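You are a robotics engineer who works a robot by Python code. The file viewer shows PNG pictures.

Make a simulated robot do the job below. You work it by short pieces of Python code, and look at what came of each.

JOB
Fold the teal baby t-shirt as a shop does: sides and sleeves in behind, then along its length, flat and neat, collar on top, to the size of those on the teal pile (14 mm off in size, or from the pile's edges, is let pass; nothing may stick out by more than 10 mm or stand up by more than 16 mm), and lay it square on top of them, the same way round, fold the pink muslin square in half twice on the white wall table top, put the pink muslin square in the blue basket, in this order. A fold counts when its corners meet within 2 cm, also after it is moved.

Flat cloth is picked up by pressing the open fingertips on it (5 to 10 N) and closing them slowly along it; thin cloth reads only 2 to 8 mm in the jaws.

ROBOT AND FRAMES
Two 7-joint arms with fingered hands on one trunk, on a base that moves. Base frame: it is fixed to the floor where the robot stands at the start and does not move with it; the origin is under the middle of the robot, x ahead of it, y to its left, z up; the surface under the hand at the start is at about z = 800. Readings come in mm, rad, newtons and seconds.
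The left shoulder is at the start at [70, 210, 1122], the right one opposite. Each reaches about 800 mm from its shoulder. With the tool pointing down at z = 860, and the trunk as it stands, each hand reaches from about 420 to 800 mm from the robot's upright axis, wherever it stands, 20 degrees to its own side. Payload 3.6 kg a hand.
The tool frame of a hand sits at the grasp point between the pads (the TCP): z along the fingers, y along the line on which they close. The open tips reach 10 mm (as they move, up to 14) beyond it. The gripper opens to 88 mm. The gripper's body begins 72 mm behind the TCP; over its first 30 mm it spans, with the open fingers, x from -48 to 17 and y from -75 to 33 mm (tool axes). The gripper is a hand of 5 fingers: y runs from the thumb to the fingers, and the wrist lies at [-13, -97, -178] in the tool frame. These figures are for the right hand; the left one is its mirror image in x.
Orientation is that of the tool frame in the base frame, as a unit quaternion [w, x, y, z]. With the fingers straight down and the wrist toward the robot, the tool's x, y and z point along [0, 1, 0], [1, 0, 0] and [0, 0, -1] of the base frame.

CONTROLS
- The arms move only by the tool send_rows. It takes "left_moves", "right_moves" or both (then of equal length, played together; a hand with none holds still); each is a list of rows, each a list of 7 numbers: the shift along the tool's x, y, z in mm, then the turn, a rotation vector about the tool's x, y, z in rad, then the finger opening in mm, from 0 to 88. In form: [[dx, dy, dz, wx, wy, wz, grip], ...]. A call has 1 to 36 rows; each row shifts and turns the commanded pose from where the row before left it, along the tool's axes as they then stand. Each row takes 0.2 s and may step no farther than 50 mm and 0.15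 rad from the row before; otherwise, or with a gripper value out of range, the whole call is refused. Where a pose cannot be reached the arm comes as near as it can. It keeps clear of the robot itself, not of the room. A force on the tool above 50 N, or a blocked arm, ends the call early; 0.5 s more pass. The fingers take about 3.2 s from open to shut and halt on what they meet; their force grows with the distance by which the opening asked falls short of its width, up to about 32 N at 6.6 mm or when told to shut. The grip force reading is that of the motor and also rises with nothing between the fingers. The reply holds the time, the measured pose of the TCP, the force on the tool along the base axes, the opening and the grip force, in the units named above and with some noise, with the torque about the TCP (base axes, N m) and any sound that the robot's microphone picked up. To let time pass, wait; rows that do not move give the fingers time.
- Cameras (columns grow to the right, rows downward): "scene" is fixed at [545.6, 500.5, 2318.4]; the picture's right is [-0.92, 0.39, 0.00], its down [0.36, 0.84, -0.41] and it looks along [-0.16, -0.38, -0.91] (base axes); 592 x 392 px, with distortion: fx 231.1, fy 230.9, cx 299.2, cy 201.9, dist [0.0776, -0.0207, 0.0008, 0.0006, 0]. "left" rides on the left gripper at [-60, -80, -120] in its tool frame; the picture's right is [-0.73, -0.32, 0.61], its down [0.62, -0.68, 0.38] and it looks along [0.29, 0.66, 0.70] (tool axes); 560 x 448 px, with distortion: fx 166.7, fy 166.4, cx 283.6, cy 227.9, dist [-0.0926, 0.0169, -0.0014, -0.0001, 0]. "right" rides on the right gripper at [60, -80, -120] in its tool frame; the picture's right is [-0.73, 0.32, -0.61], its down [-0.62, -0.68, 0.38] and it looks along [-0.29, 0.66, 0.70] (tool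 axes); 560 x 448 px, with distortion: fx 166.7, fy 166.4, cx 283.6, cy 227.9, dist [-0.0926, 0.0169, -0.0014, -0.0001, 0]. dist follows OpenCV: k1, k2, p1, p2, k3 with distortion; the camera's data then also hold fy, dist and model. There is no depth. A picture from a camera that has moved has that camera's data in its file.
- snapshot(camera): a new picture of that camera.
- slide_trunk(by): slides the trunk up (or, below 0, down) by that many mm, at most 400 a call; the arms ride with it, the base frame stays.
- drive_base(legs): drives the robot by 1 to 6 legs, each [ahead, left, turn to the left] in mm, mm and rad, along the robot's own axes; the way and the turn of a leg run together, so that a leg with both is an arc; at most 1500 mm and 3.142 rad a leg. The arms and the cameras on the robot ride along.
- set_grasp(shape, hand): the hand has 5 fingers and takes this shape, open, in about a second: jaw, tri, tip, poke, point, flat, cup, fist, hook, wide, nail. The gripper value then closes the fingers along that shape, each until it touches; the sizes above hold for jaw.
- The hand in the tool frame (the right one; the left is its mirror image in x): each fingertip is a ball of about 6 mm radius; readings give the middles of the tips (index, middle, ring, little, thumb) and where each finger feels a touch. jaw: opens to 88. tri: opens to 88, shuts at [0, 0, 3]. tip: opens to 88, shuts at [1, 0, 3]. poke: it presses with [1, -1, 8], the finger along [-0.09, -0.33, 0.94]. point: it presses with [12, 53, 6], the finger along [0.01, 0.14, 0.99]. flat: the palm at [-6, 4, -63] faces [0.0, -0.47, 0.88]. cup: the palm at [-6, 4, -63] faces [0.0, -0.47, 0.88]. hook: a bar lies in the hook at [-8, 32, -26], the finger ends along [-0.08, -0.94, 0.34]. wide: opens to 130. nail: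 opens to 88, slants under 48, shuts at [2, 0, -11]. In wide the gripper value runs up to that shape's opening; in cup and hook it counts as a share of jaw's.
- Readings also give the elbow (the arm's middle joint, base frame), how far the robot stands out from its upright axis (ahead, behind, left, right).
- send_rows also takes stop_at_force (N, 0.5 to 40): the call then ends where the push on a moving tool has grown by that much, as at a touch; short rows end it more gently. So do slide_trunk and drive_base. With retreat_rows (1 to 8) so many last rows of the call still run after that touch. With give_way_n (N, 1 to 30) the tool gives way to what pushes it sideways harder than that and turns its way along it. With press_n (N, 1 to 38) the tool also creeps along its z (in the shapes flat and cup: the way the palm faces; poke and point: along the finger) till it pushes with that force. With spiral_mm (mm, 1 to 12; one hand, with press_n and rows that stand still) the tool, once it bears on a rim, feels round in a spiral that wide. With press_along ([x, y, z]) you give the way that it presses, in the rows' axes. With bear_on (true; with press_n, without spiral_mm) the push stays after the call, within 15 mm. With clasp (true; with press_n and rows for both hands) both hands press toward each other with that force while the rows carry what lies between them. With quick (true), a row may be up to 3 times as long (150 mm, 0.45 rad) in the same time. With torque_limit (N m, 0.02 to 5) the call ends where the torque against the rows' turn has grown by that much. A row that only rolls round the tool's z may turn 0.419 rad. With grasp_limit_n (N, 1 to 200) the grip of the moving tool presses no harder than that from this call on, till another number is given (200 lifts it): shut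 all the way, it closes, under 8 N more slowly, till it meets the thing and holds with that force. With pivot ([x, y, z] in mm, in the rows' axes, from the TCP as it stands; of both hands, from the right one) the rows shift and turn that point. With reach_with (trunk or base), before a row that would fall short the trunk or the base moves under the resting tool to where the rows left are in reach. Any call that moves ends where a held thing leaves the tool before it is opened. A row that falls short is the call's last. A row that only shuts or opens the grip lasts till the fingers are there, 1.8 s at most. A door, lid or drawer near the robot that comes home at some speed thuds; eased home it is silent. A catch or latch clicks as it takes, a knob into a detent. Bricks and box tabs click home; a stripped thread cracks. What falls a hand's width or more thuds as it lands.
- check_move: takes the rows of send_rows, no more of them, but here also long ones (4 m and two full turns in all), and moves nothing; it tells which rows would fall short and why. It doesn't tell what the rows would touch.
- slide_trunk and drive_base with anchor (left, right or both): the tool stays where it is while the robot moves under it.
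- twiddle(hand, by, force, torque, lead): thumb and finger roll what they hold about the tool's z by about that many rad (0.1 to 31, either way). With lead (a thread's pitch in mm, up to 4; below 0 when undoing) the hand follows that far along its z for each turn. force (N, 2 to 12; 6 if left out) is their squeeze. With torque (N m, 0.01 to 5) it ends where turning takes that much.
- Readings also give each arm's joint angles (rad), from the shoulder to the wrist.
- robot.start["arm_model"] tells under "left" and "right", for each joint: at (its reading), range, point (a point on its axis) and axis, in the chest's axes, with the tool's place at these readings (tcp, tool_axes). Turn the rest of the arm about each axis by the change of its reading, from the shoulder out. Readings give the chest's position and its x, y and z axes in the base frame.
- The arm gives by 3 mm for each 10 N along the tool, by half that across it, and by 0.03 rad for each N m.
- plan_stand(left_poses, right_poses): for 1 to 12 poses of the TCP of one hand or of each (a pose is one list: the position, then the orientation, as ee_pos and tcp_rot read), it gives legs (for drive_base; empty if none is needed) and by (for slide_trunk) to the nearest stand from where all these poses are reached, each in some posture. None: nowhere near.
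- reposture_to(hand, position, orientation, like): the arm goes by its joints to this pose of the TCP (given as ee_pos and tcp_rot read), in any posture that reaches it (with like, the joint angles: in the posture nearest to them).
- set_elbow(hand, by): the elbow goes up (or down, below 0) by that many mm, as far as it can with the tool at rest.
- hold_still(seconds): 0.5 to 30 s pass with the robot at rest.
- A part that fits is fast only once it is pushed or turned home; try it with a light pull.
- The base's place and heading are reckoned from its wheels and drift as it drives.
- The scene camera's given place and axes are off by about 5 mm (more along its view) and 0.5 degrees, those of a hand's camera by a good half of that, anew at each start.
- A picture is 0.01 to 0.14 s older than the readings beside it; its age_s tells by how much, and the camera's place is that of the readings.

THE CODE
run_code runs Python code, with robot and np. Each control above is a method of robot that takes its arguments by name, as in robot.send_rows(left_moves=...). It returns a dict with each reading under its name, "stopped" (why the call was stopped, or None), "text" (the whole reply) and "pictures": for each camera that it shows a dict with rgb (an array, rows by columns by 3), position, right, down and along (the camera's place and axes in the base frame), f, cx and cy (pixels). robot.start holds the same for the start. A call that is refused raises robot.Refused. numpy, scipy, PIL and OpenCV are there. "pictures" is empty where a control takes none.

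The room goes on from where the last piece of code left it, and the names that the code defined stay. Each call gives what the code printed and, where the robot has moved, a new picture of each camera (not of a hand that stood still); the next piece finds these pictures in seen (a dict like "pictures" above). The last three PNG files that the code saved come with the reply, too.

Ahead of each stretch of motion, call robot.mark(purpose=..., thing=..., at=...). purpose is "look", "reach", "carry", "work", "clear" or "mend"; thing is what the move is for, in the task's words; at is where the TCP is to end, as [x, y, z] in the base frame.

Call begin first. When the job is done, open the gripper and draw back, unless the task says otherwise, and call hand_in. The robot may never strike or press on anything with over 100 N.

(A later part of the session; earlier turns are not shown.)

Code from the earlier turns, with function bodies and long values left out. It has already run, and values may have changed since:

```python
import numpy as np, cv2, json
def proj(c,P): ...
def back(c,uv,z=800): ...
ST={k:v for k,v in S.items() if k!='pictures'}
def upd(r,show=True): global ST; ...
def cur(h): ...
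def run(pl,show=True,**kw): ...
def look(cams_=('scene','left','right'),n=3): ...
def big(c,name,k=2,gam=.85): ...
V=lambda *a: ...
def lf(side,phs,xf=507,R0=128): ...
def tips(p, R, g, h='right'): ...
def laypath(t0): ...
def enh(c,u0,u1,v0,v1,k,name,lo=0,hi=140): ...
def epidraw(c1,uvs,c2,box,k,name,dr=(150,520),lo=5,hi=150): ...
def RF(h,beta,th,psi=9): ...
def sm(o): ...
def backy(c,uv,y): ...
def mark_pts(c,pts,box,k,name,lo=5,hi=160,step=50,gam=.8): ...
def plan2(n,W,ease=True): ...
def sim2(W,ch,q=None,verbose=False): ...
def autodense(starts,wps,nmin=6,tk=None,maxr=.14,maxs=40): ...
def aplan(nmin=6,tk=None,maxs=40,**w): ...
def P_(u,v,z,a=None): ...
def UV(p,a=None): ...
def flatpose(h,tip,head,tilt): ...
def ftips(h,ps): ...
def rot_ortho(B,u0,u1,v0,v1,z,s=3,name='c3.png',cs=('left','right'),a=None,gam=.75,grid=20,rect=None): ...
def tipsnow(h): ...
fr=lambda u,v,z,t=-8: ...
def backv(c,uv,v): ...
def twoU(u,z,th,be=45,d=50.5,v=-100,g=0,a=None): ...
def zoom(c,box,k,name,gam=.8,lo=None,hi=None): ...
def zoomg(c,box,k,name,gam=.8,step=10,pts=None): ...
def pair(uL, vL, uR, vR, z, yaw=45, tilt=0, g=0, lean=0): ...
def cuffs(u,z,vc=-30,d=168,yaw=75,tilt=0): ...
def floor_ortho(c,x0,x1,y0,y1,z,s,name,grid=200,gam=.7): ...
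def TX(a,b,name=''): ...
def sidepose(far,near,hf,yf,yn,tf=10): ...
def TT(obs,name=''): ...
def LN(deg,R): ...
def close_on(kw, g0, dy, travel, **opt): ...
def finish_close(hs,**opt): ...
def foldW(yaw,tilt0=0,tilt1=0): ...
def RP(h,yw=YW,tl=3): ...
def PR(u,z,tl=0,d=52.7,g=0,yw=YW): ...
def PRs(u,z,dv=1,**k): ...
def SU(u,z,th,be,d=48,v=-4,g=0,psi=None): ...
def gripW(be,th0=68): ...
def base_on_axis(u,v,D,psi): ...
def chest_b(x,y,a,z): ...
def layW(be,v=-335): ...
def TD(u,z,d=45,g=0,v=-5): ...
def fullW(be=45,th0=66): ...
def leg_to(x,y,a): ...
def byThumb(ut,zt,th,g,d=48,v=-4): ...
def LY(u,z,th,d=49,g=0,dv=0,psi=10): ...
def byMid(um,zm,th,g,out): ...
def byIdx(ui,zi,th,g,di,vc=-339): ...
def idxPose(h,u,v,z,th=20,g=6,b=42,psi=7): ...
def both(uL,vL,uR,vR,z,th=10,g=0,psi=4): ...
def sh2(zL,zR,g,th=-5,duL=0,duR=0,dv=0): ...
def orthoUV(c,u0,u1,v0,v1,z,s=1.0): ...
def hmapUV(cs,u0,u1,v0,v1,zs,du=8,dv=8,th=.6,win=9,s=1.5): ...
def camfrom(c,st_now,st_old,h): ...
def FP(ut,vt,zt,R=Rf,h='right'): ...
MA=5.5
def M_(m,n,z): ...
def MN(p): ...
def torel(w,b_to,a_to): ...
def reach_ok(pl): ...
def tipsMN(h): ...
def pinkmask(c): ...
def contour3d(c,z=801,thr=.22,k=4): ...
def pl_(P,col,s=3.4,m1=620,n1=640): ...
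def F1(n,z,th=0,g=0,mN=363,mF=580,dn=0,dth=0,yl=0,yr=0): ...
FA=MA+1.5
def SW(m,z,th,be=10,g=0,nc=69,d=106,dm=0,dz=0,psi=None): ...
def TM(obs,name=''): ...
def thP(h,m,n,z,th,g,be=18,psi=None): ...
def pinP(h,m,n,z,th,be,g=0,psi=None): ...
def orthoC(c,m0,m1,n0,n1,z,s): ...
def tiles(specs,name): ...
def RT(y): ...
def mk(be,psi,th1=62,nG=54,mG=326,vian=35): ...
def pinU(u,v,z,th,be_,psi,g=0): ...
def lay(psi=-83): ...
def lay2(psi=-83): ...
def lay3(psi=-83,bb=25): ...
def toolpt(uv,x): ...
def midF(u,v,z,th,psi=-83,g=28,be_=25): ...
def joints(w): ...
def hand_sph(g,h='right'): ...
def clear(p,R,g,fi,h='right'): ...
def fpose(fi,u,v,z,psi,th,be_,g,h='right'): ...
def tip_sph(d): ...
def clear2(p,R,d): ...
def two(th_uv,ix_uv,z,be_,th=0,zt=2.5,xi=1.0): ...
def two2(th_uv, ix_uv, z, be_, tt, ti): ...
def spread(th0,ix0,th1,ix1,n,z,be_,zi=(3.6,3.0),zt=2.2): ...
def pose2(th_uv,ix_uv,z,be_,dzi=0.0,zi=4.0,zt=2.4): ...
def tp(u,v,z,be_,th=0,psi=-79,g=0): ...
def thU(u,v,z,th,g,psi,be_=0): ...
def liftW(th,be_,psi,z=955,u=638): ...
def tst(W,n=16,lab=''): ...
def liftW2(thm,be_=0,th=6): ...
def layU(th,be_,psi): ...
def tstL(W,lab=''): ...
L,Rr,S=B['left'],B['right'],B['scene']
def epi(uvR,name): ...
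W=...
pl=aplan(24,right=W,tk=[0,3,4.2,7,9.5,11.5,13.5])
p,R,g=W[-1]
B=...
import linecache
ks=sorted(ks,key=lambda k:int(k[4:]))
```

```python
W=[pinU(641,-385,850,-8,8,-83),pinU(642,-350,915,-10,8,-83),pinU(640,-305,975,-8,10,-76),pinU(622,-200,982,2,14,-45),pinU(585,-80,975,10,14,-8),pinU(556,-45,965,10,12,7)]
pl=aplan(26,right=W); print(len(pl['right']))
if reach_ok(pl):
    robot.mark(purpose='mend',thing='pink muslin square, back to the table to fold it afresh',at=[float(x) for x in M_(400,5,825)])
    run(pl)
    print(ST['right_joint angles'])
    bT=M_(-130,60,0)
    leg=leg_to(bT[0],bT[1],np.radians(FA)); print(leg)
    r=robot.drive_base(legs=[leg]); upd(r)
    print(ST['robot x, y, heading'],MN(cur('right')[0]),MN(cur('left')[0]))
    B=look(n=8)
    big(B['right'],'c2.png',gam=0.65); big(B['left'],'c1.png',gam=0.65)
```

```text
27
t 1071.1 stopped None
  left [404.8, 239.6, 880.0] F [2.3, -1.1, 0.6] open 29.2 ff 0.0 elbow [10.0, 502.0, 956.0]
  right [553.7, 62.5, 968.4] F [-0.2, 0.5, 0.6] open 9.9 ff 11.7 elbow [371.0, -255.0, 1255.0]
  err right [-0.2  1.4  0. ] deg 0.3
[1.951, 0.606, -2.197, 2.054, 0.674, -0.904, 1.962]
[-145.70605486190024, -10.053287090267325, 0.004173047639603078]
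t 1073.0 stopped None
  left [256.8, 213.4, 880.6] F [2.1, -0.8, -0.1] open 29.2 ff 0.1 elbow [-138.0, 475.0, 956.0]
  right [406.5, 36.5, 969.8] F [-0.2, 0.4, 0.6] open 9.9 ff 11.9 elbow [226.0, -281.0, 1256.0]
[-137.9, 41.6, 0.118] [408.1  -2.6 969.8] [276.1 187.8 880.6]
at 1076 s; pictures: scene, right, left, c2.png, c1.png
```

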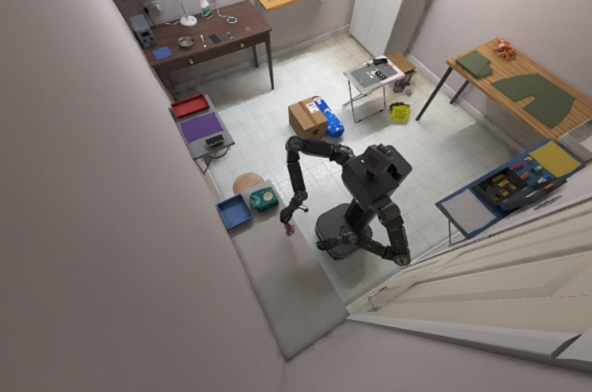

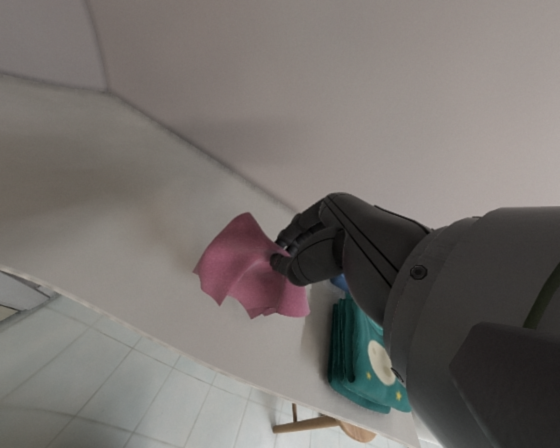

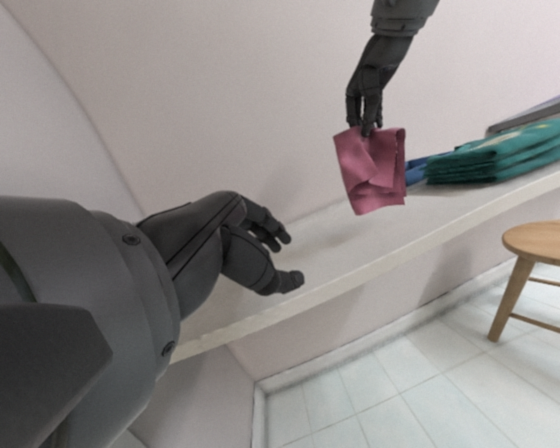

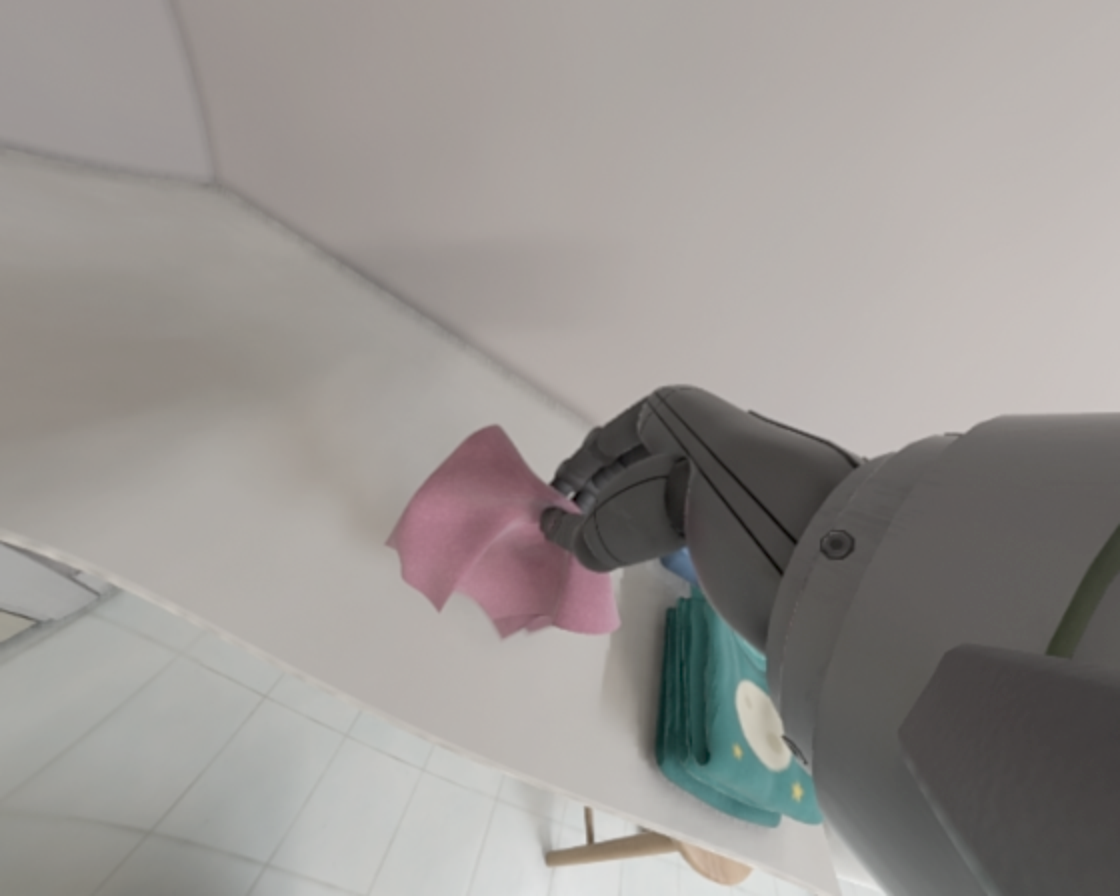

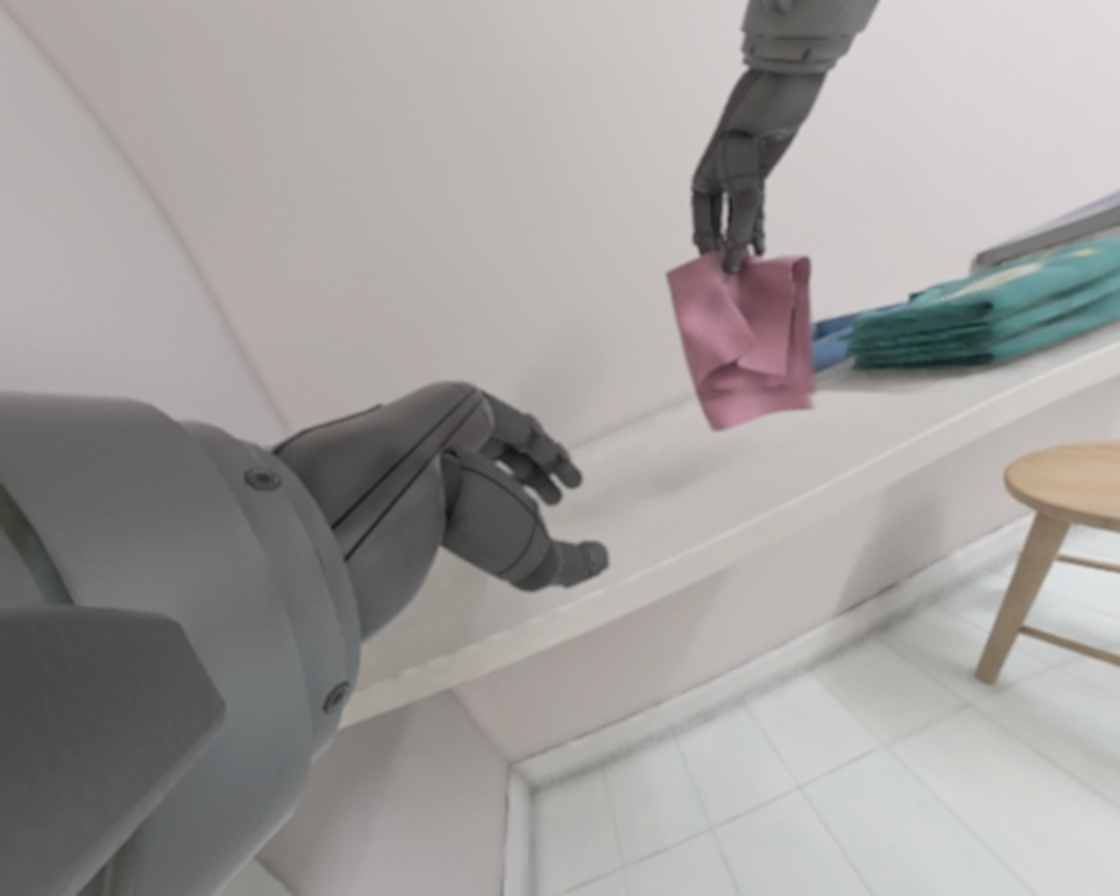

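```python
rot_ortho(B,290,400,-120,140,800,s=3,name='c3.png',cs=('left','right'),a=MA,grid=10)
def pinM(m,n,z,th,be_,psi,g=0): return pinP('right',m,n,z,th,be_,g,psi)
W=[pinM(350,10,950,-4,10,-14),pinM(334,18,912,-14,10,-26),pinM(372,-3,897,-16,10,-26),pinM(405,-21,865,-14,10,-26),pinM(425,-32,824,-8,10,-26)]
tst(W,n=22)
p,R,g=W[-1]
W2=W+[(p+V(0,0,40),R,24),(M_(350,-40,880),RF('right',14,16,0),30),(M_(283,-30,858),RF('right',18,38,FA),36),thP('right',270,-25,810,54,36,18),thP('right',296,-25,783,62,36,18)]
tstL(W2)
```

```text
22 OK
 OK
at 1076 s; pictures: scene, c3.png
```

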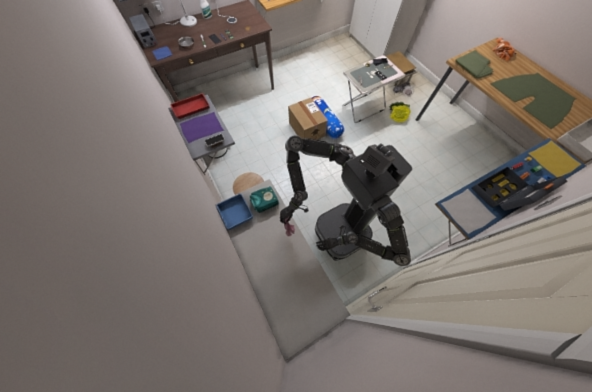

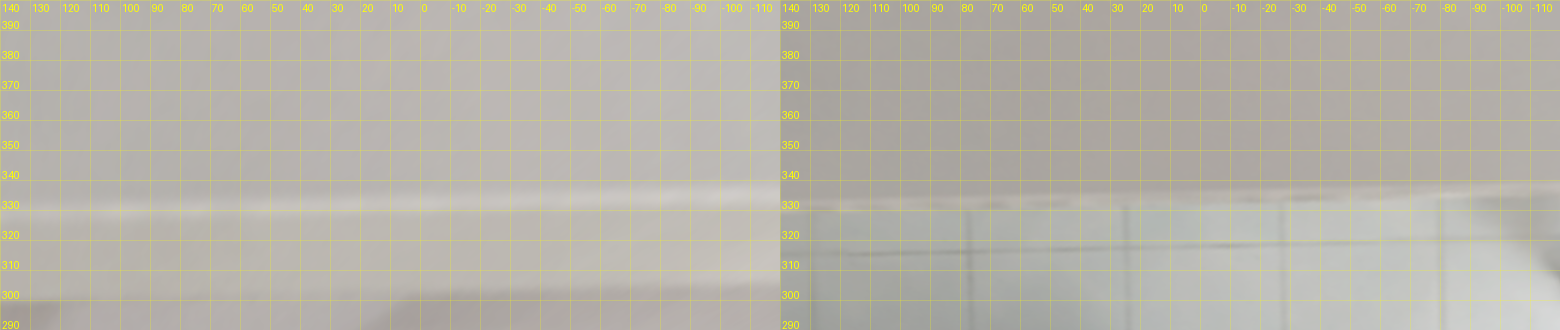

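```python
W=[pinM(345,12,948,-4,10,-14),pinM(328,20,912,-14,10,-26),pinM(366,0,897,-16,10,-26),pinM(399,-18,865,-14,10,-26),pinM(419,-29,824,-8,10,-26)]
pl=aplan(22,right=W)
if reach_ok(pl):
    run(pl)
    B=look(n=8)
    rot_ortho(B,280,480,-120,90,803,s=3,name='c3.png',cs=('left','right'),a=MA,grid=10,gam=0.6)
    zoomg(B['left'],(330,170,480,290),7,'c1.png',gam=0.6)
```

```text
t 1080.3 stopped None
  left [257.9, 213.7, 880.0] F [2.2, -1.4, 0.2] open 29.2 ff 0.0 elbow [-138.0, 475.0, 956.0]
  right [421.5, 11.3, 826.9] F [-0.4, 1.2, 0.5] open 9.9 ff 11.7 elbow [256.0, -227.0, 1176.0]
  err right [ 1.5  0.8 -0.5] deg 0.3
at 1080 s; pictures: scene, right, c3.png, c1.png
```

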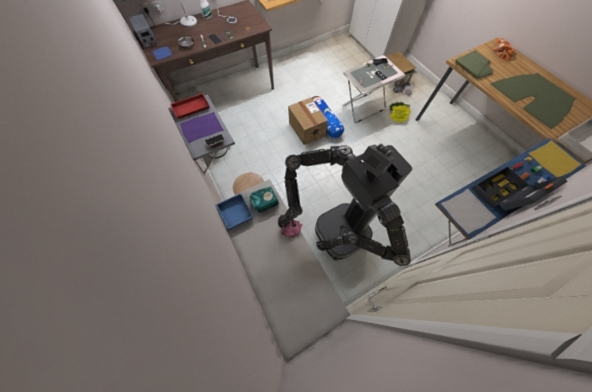

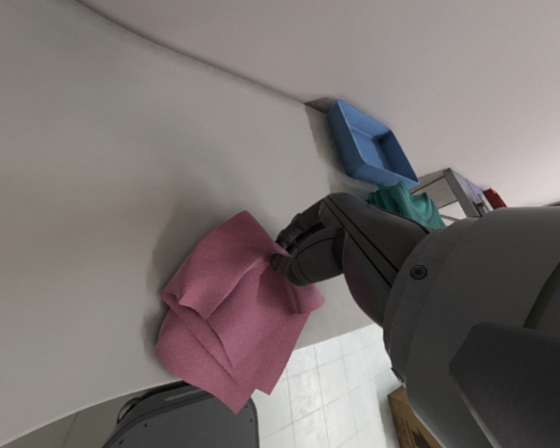

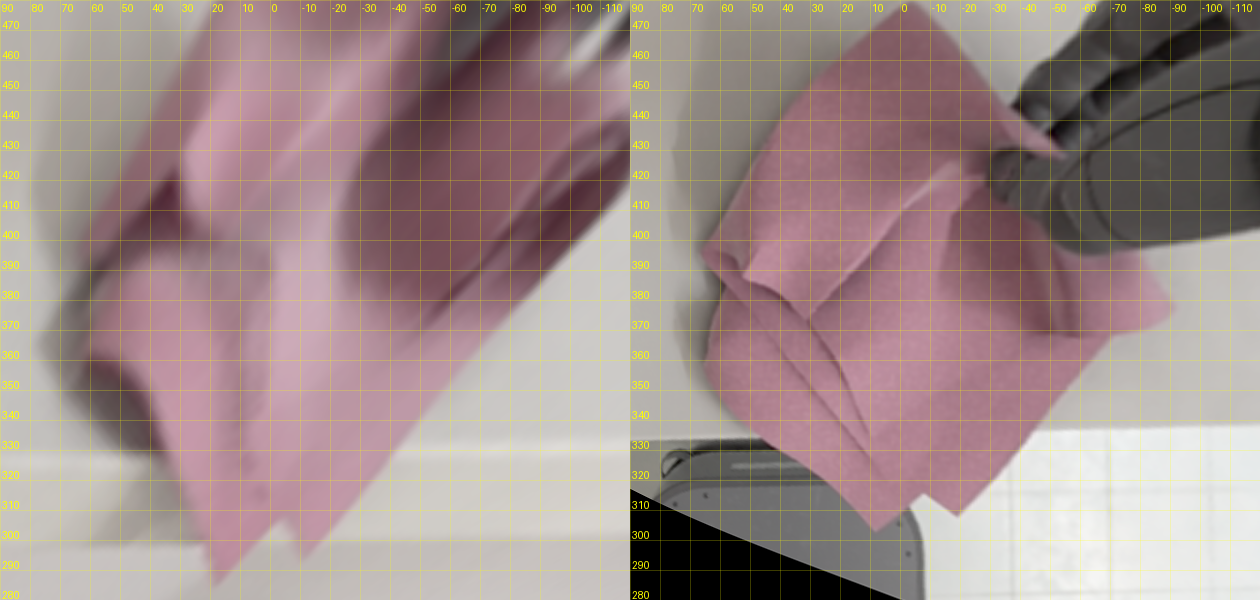

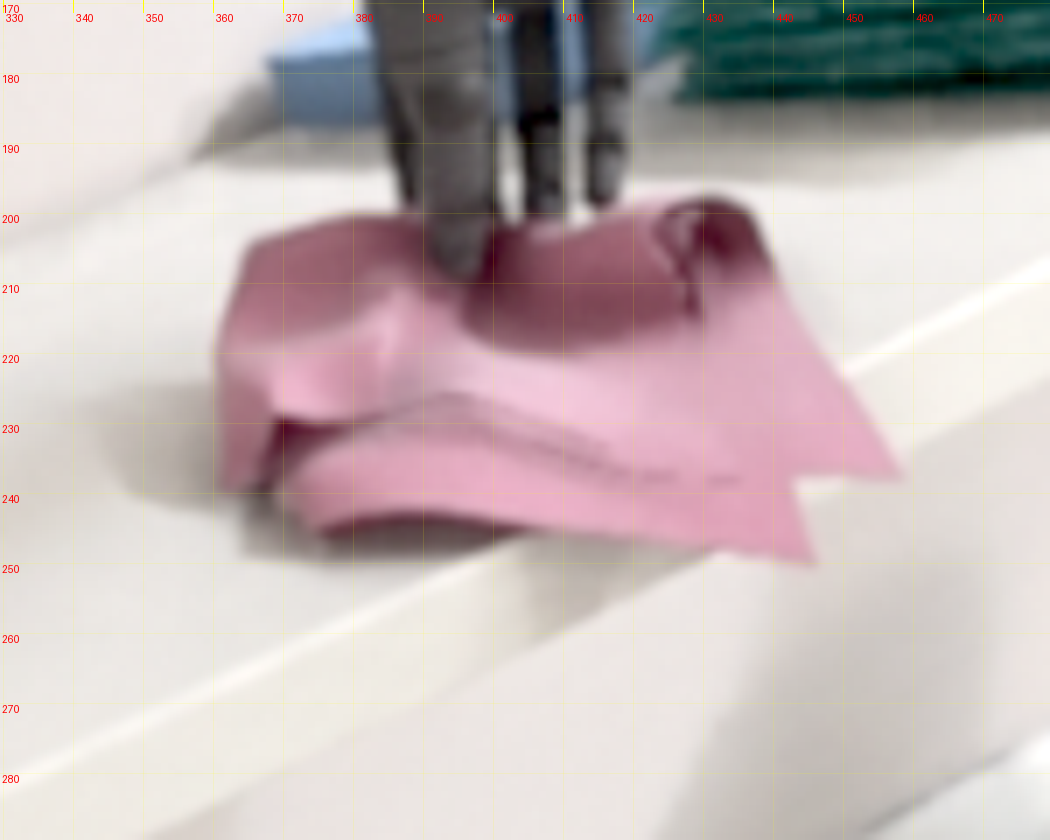

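```python
TM([(B['left'],(458.5,238)),(B['right'],(269.5,395))],'L4 corner')
TM([(B['left'],(446,250)),(B['right'],(236,414))],'L3 corner')
p,R,g=cur('right')
rows=[(p+R@V(0,s_,0)+V(0,0,z_),R,g_) for s_,z_,g_ in ((1,0,14),(4,1,20),(7,2,26),(8,4,30))]
W=[(rows[-1][0]+V(0,0,34)+R@V(0,4,0),R,32),(M_(350,-36,884),RF('right',14,16,-2),34),(M_(280,-26,858),RF('right',18,38,FA),36),thP('right',258,-20,808,54,36,18),thP('right',284,-20,779,62,36,18)]
rows+=autodense({'right':rows[-1]},{'right':W},18)['right']
print(len(rows))
pl={'right':rows}
if reach_ok(pl):
    run(pl)
    print(tipsMN('right'),ST['right_joint angles'])
    B=look(n=8)
    zoomg(B['left'],(330,170,500,300),6,'c1.png',gam=0.6)
    zoomg(B['right'],(150,170,330,320),6,'c2.png',gam=0.55)
```

```text
L4 corner [303.1 -22.5 794.8] [[-0.2, 0.1], [0.3, 0.2]]
L3 corner [296.8   5.9 792.7] [[-0.6, 0.3], [0.7, 0.4]]
24
t 1086.2 stopped None
  left [257.9, 213.4, 880.0] F [1.7, -0.8, 0.3] open 29.2 ff 0.0 elbow [-137.0, 475.0, 956.0]
  right [295.0, 8.1, 802.2] F [0.1, -0.6, 1.3] open 35.4 ff 0.0 elbow [102.0, -324.0, 958.0]
  err right [0.  0.  0.4] deg 0.3
[[307.0, -13.4, 823.4], [310.6, -26.6, 821.1], [313.3, -41.5, 820.0], [308.7, -57.9, 822.9], [283.9, -19.1, 779.3]] [0.546, 0.728, -1.747, 1.808, -1.415, -1.351, 2.297]
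at 1086 s; pictures: scene, right, c1.png, c2.png
```

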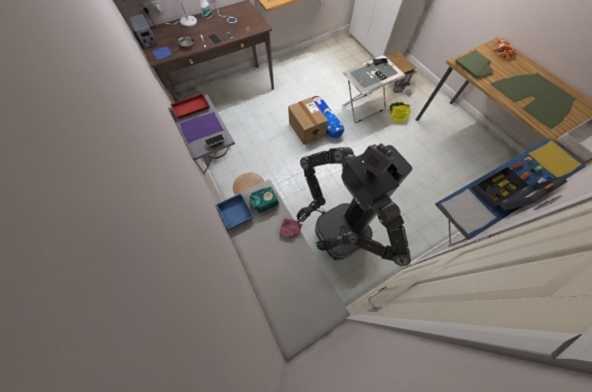

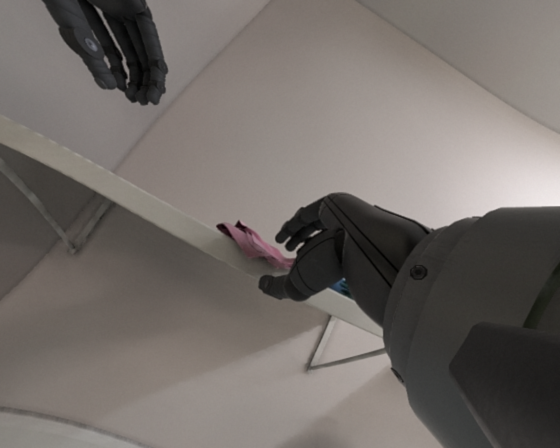

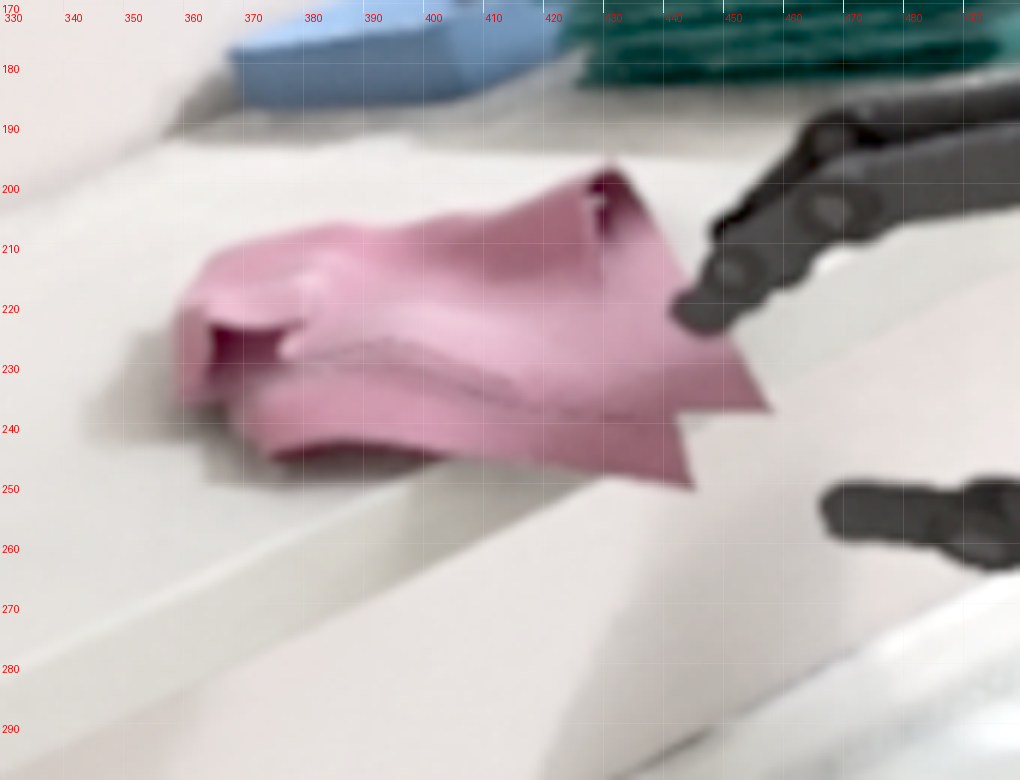

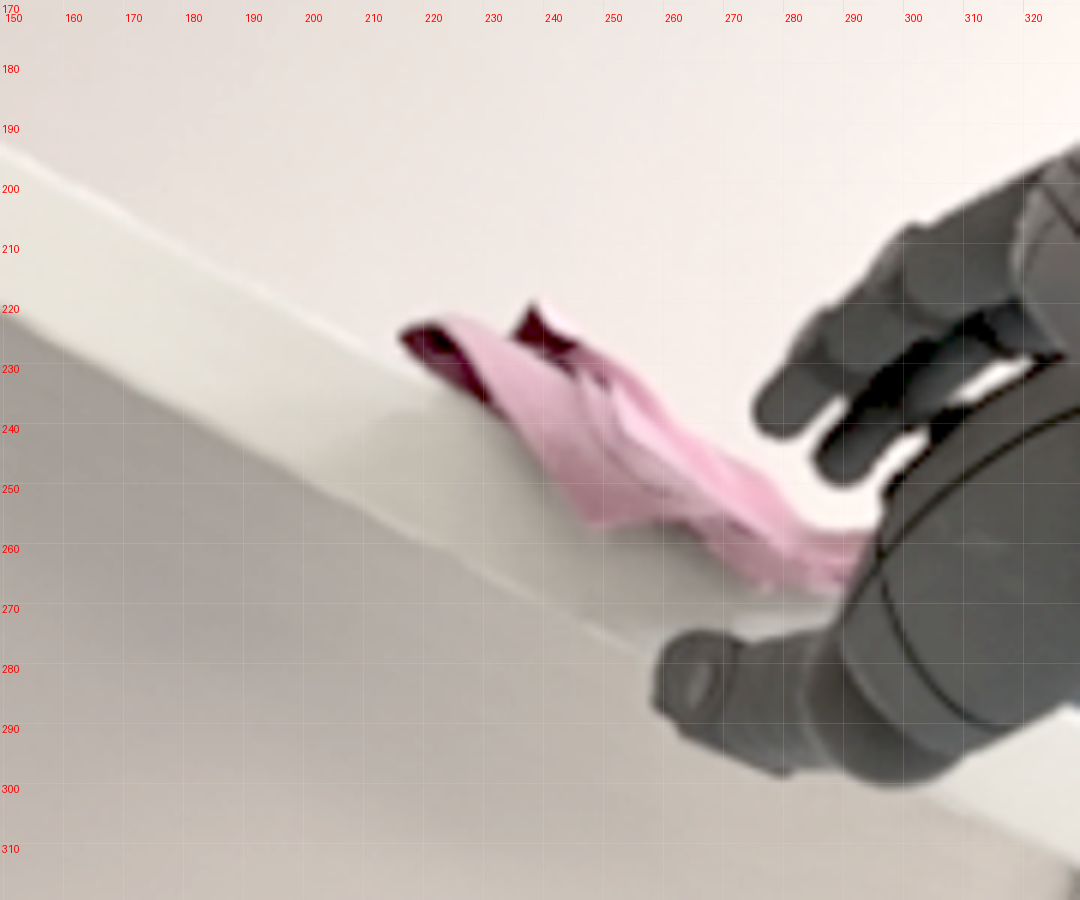

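```python
nT=-24.5
pl=aplan(5,right=[thP('right',303,nT,778.5,62,36,18),thP('right',314,nT,780,62,35,18)])
for f,z,g in [(0,783,31),(0.1,787,27),(.3,791,23),(.6,794,19),(.85,796,15),(1,797,12)]:
    pl['right'].append(thP('right',314-2*f,nT,z,62,g,18))
last=pl['right'][-1]
pl['right']+=[(last[0],last[1],0)]*7
if reach_ok(pl):
    run(pl,grasp_limit_n=10); finish_close(['right'])
    print(tipsMN('right'))
    B=look(n=8)
    zoomg(B['left'],(380,170,500,280),8,'c1.png',gam=0.6)
    zoomg(B['right'],(190,190,320,310),8,'c2.png',gam=0.55)
```

```text
t 1091.2 stopped None
  left [257.9, 213.4, 880.1] F [1.9, -0.7, 0.4] open 29.2 ff 0.0 elbow [-137.0, 474.0, 956.0]
  right [318.1, 5.3, 809.1] F [-0.2, 0.1, 0.6] open 0.0 ff 9.9 elbow [81.0, -330.0, 950.0]
  err right [ 0.4 -0.3 -0.1] deg 0.2
[[320.0, -20.3, 810.3], [324.1, -32.3, 807.4], [322.9, -47.5, 804.4], [319.0, -62.1, 809.6], [317.0, -25.1, 801.8]]
at 1091 s; pictures: scene, right, c1.png, c2.png
```

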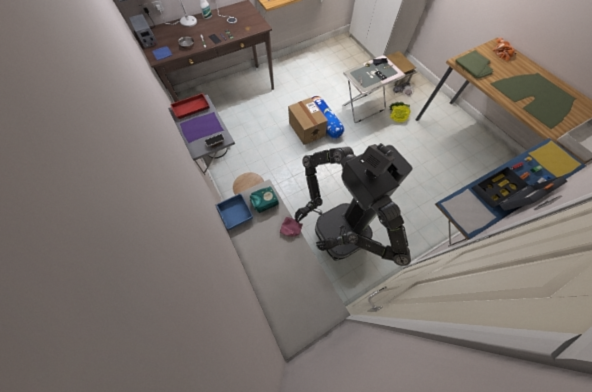

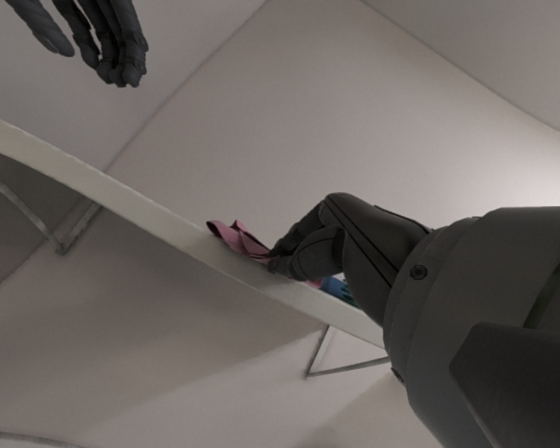

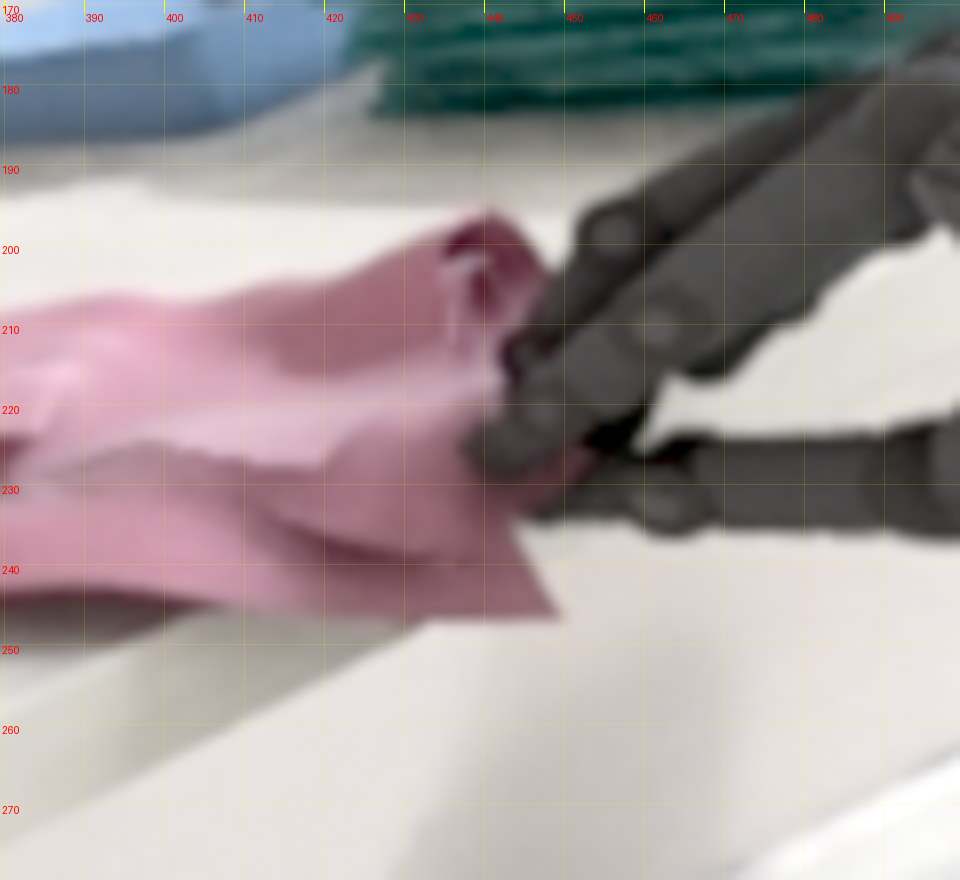

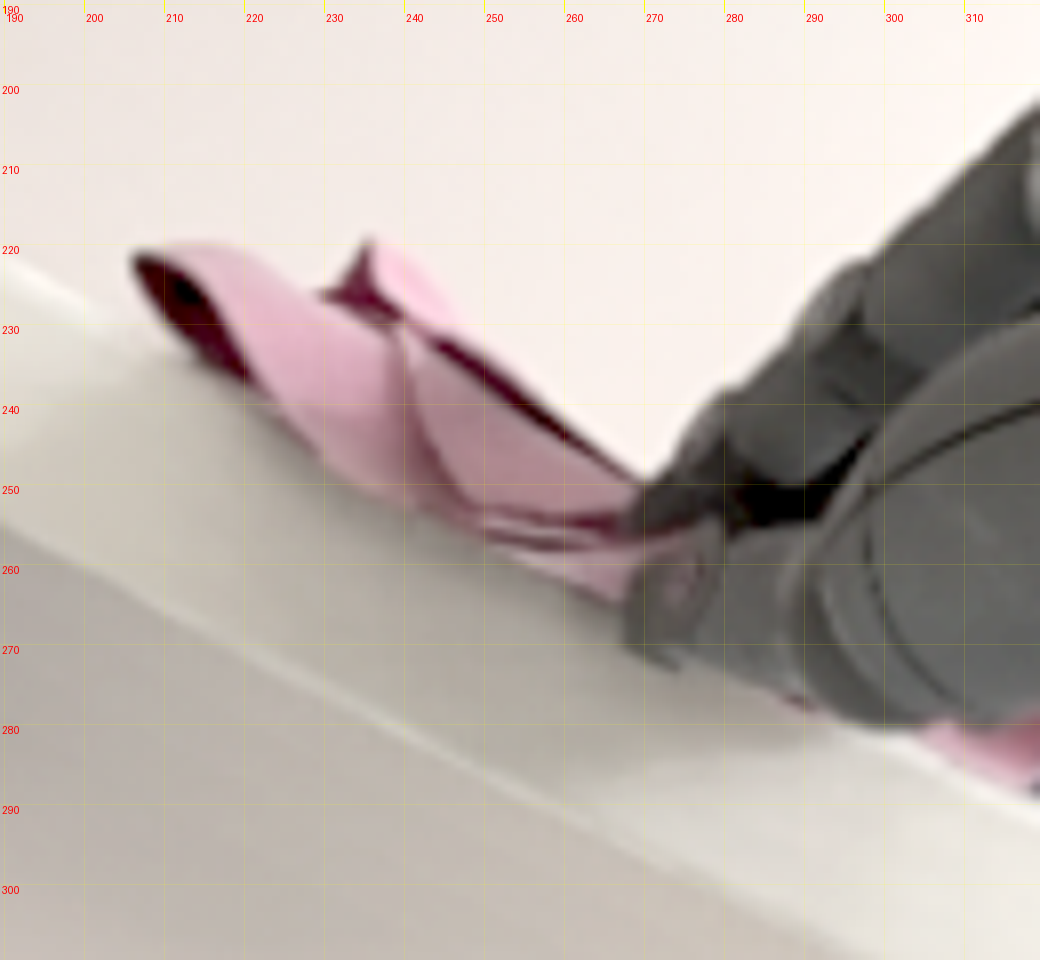

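```python
W=[pinM(335,-22,840,54,18,7),pinM(385,-15,905,42,18,7),pinM(420,-8,990,36,18,7),pinM(430,-5,1070,36,18,7)]
pl=aplan(18,right=W)
if reach_ok(pl):
    run(pl)
    B=look(n=8)
    big(B['right'],'c2.png',gam=0.65); big(B['left'],'c1.png',gam=0.65)
```

```text
t 1095.3 stopped None
  left [257.9, 213.4, 880.1] F [1.8, -0.8, 0.2] open 29.2 ff 0.1 elbow [-137.0, 475.0, 955.0]
  right [427.0, 35.5, 1071.4] F [-0.4, 0.1, 0.0] open 0.0 ff 10.1 elbow [197.0, -333.0, 1094.0]
  err right [ 0.3  0.6 -1.3] deg 0.2
at 1098 s; pictures: scene, right, c2.png, c1.png
```

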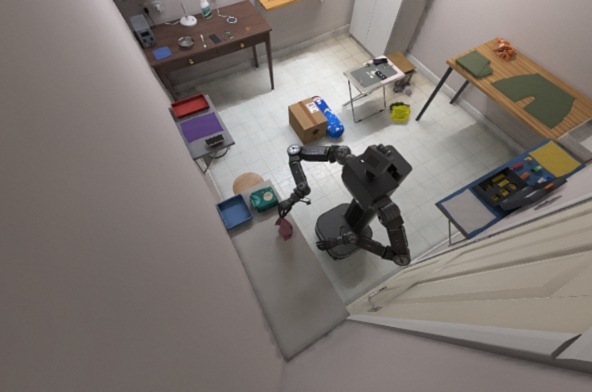

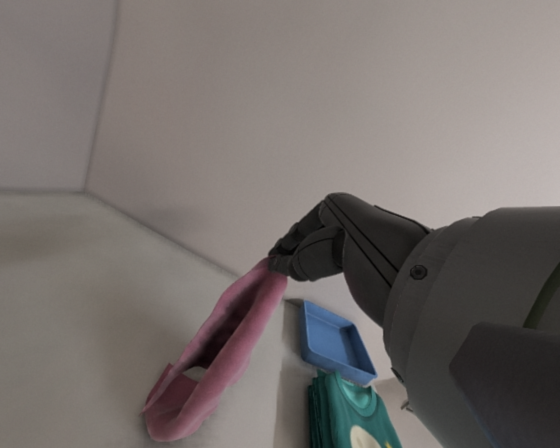

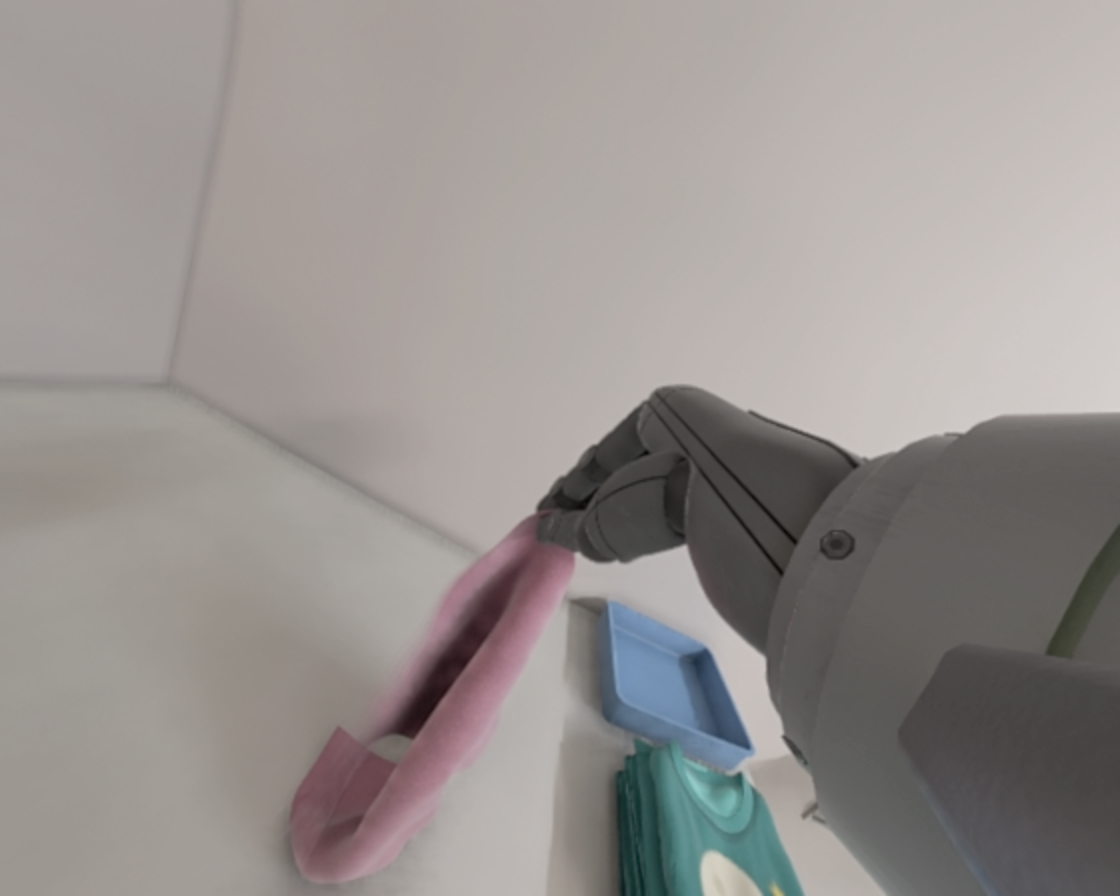

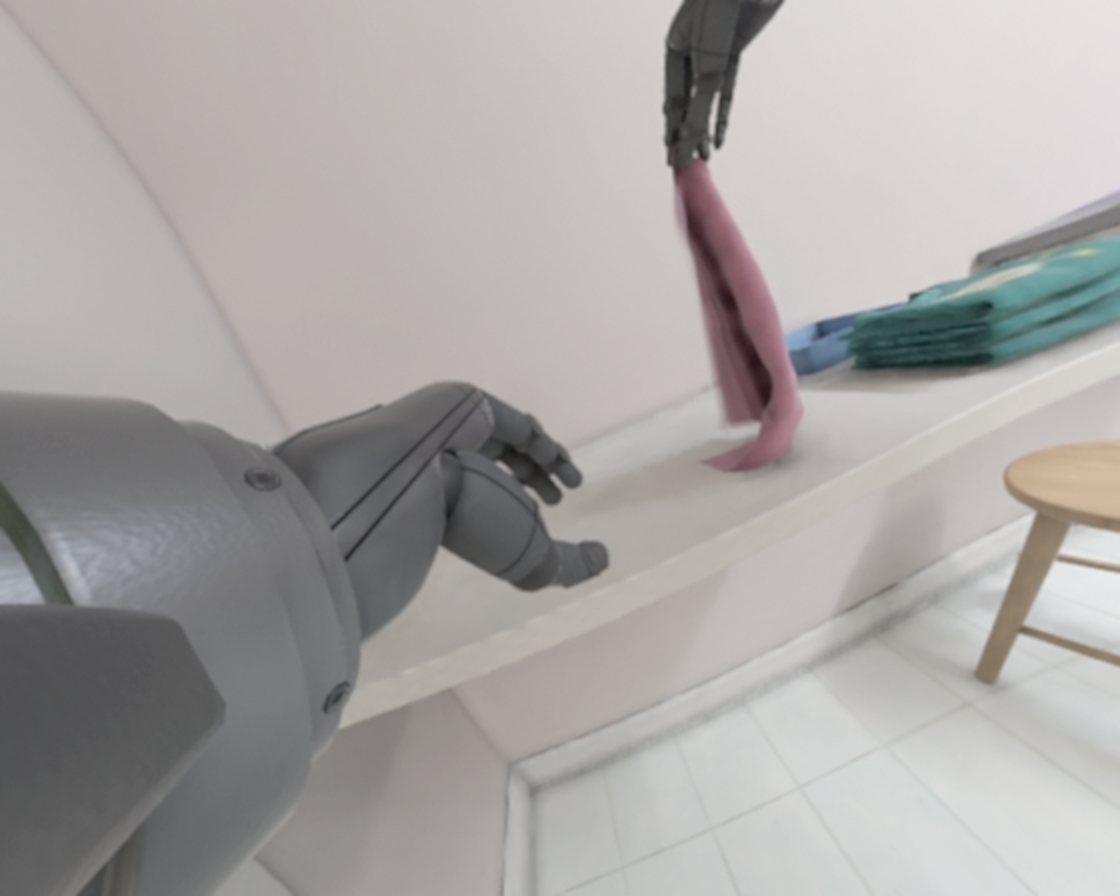

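```python
pl=aplan(8,right=[pinM(430,-5,1145,40,14,7)])
pl['right']+=[pl['right'][-1]]*8
if reach_ok(pl):
    run(pl)
    B=look(n=2)
    B=look(n=8)
    big(B['right'],'c2.png',gam=0.65); zoomg(B['left'],(290,0,440,240),4,'c1.png',gam=0.6)
    c=B['scene']; zoomg(c,(260,195,320,255),14,'c3.png',gam=0.7)
```

```text
t 1102.3 stopped None
  left [257.9, 213.4, 880.1] F [2.0, -1.1, 0.4] open 29.2 ff 0.1 elbow [-137.0, 475.0, 956.0]
  right [426.6, 34.8, 1148.3] F [-0.5, -0.5, 0.0] open 0.0 ff 10.2 elbow [215.0, -320.0, 1130.0]
  err right [ 0.2 -0.3  0.7] deg 0.4
at 1104 s; pictures: scene, right, c2.png, c1.png, c3.png
```

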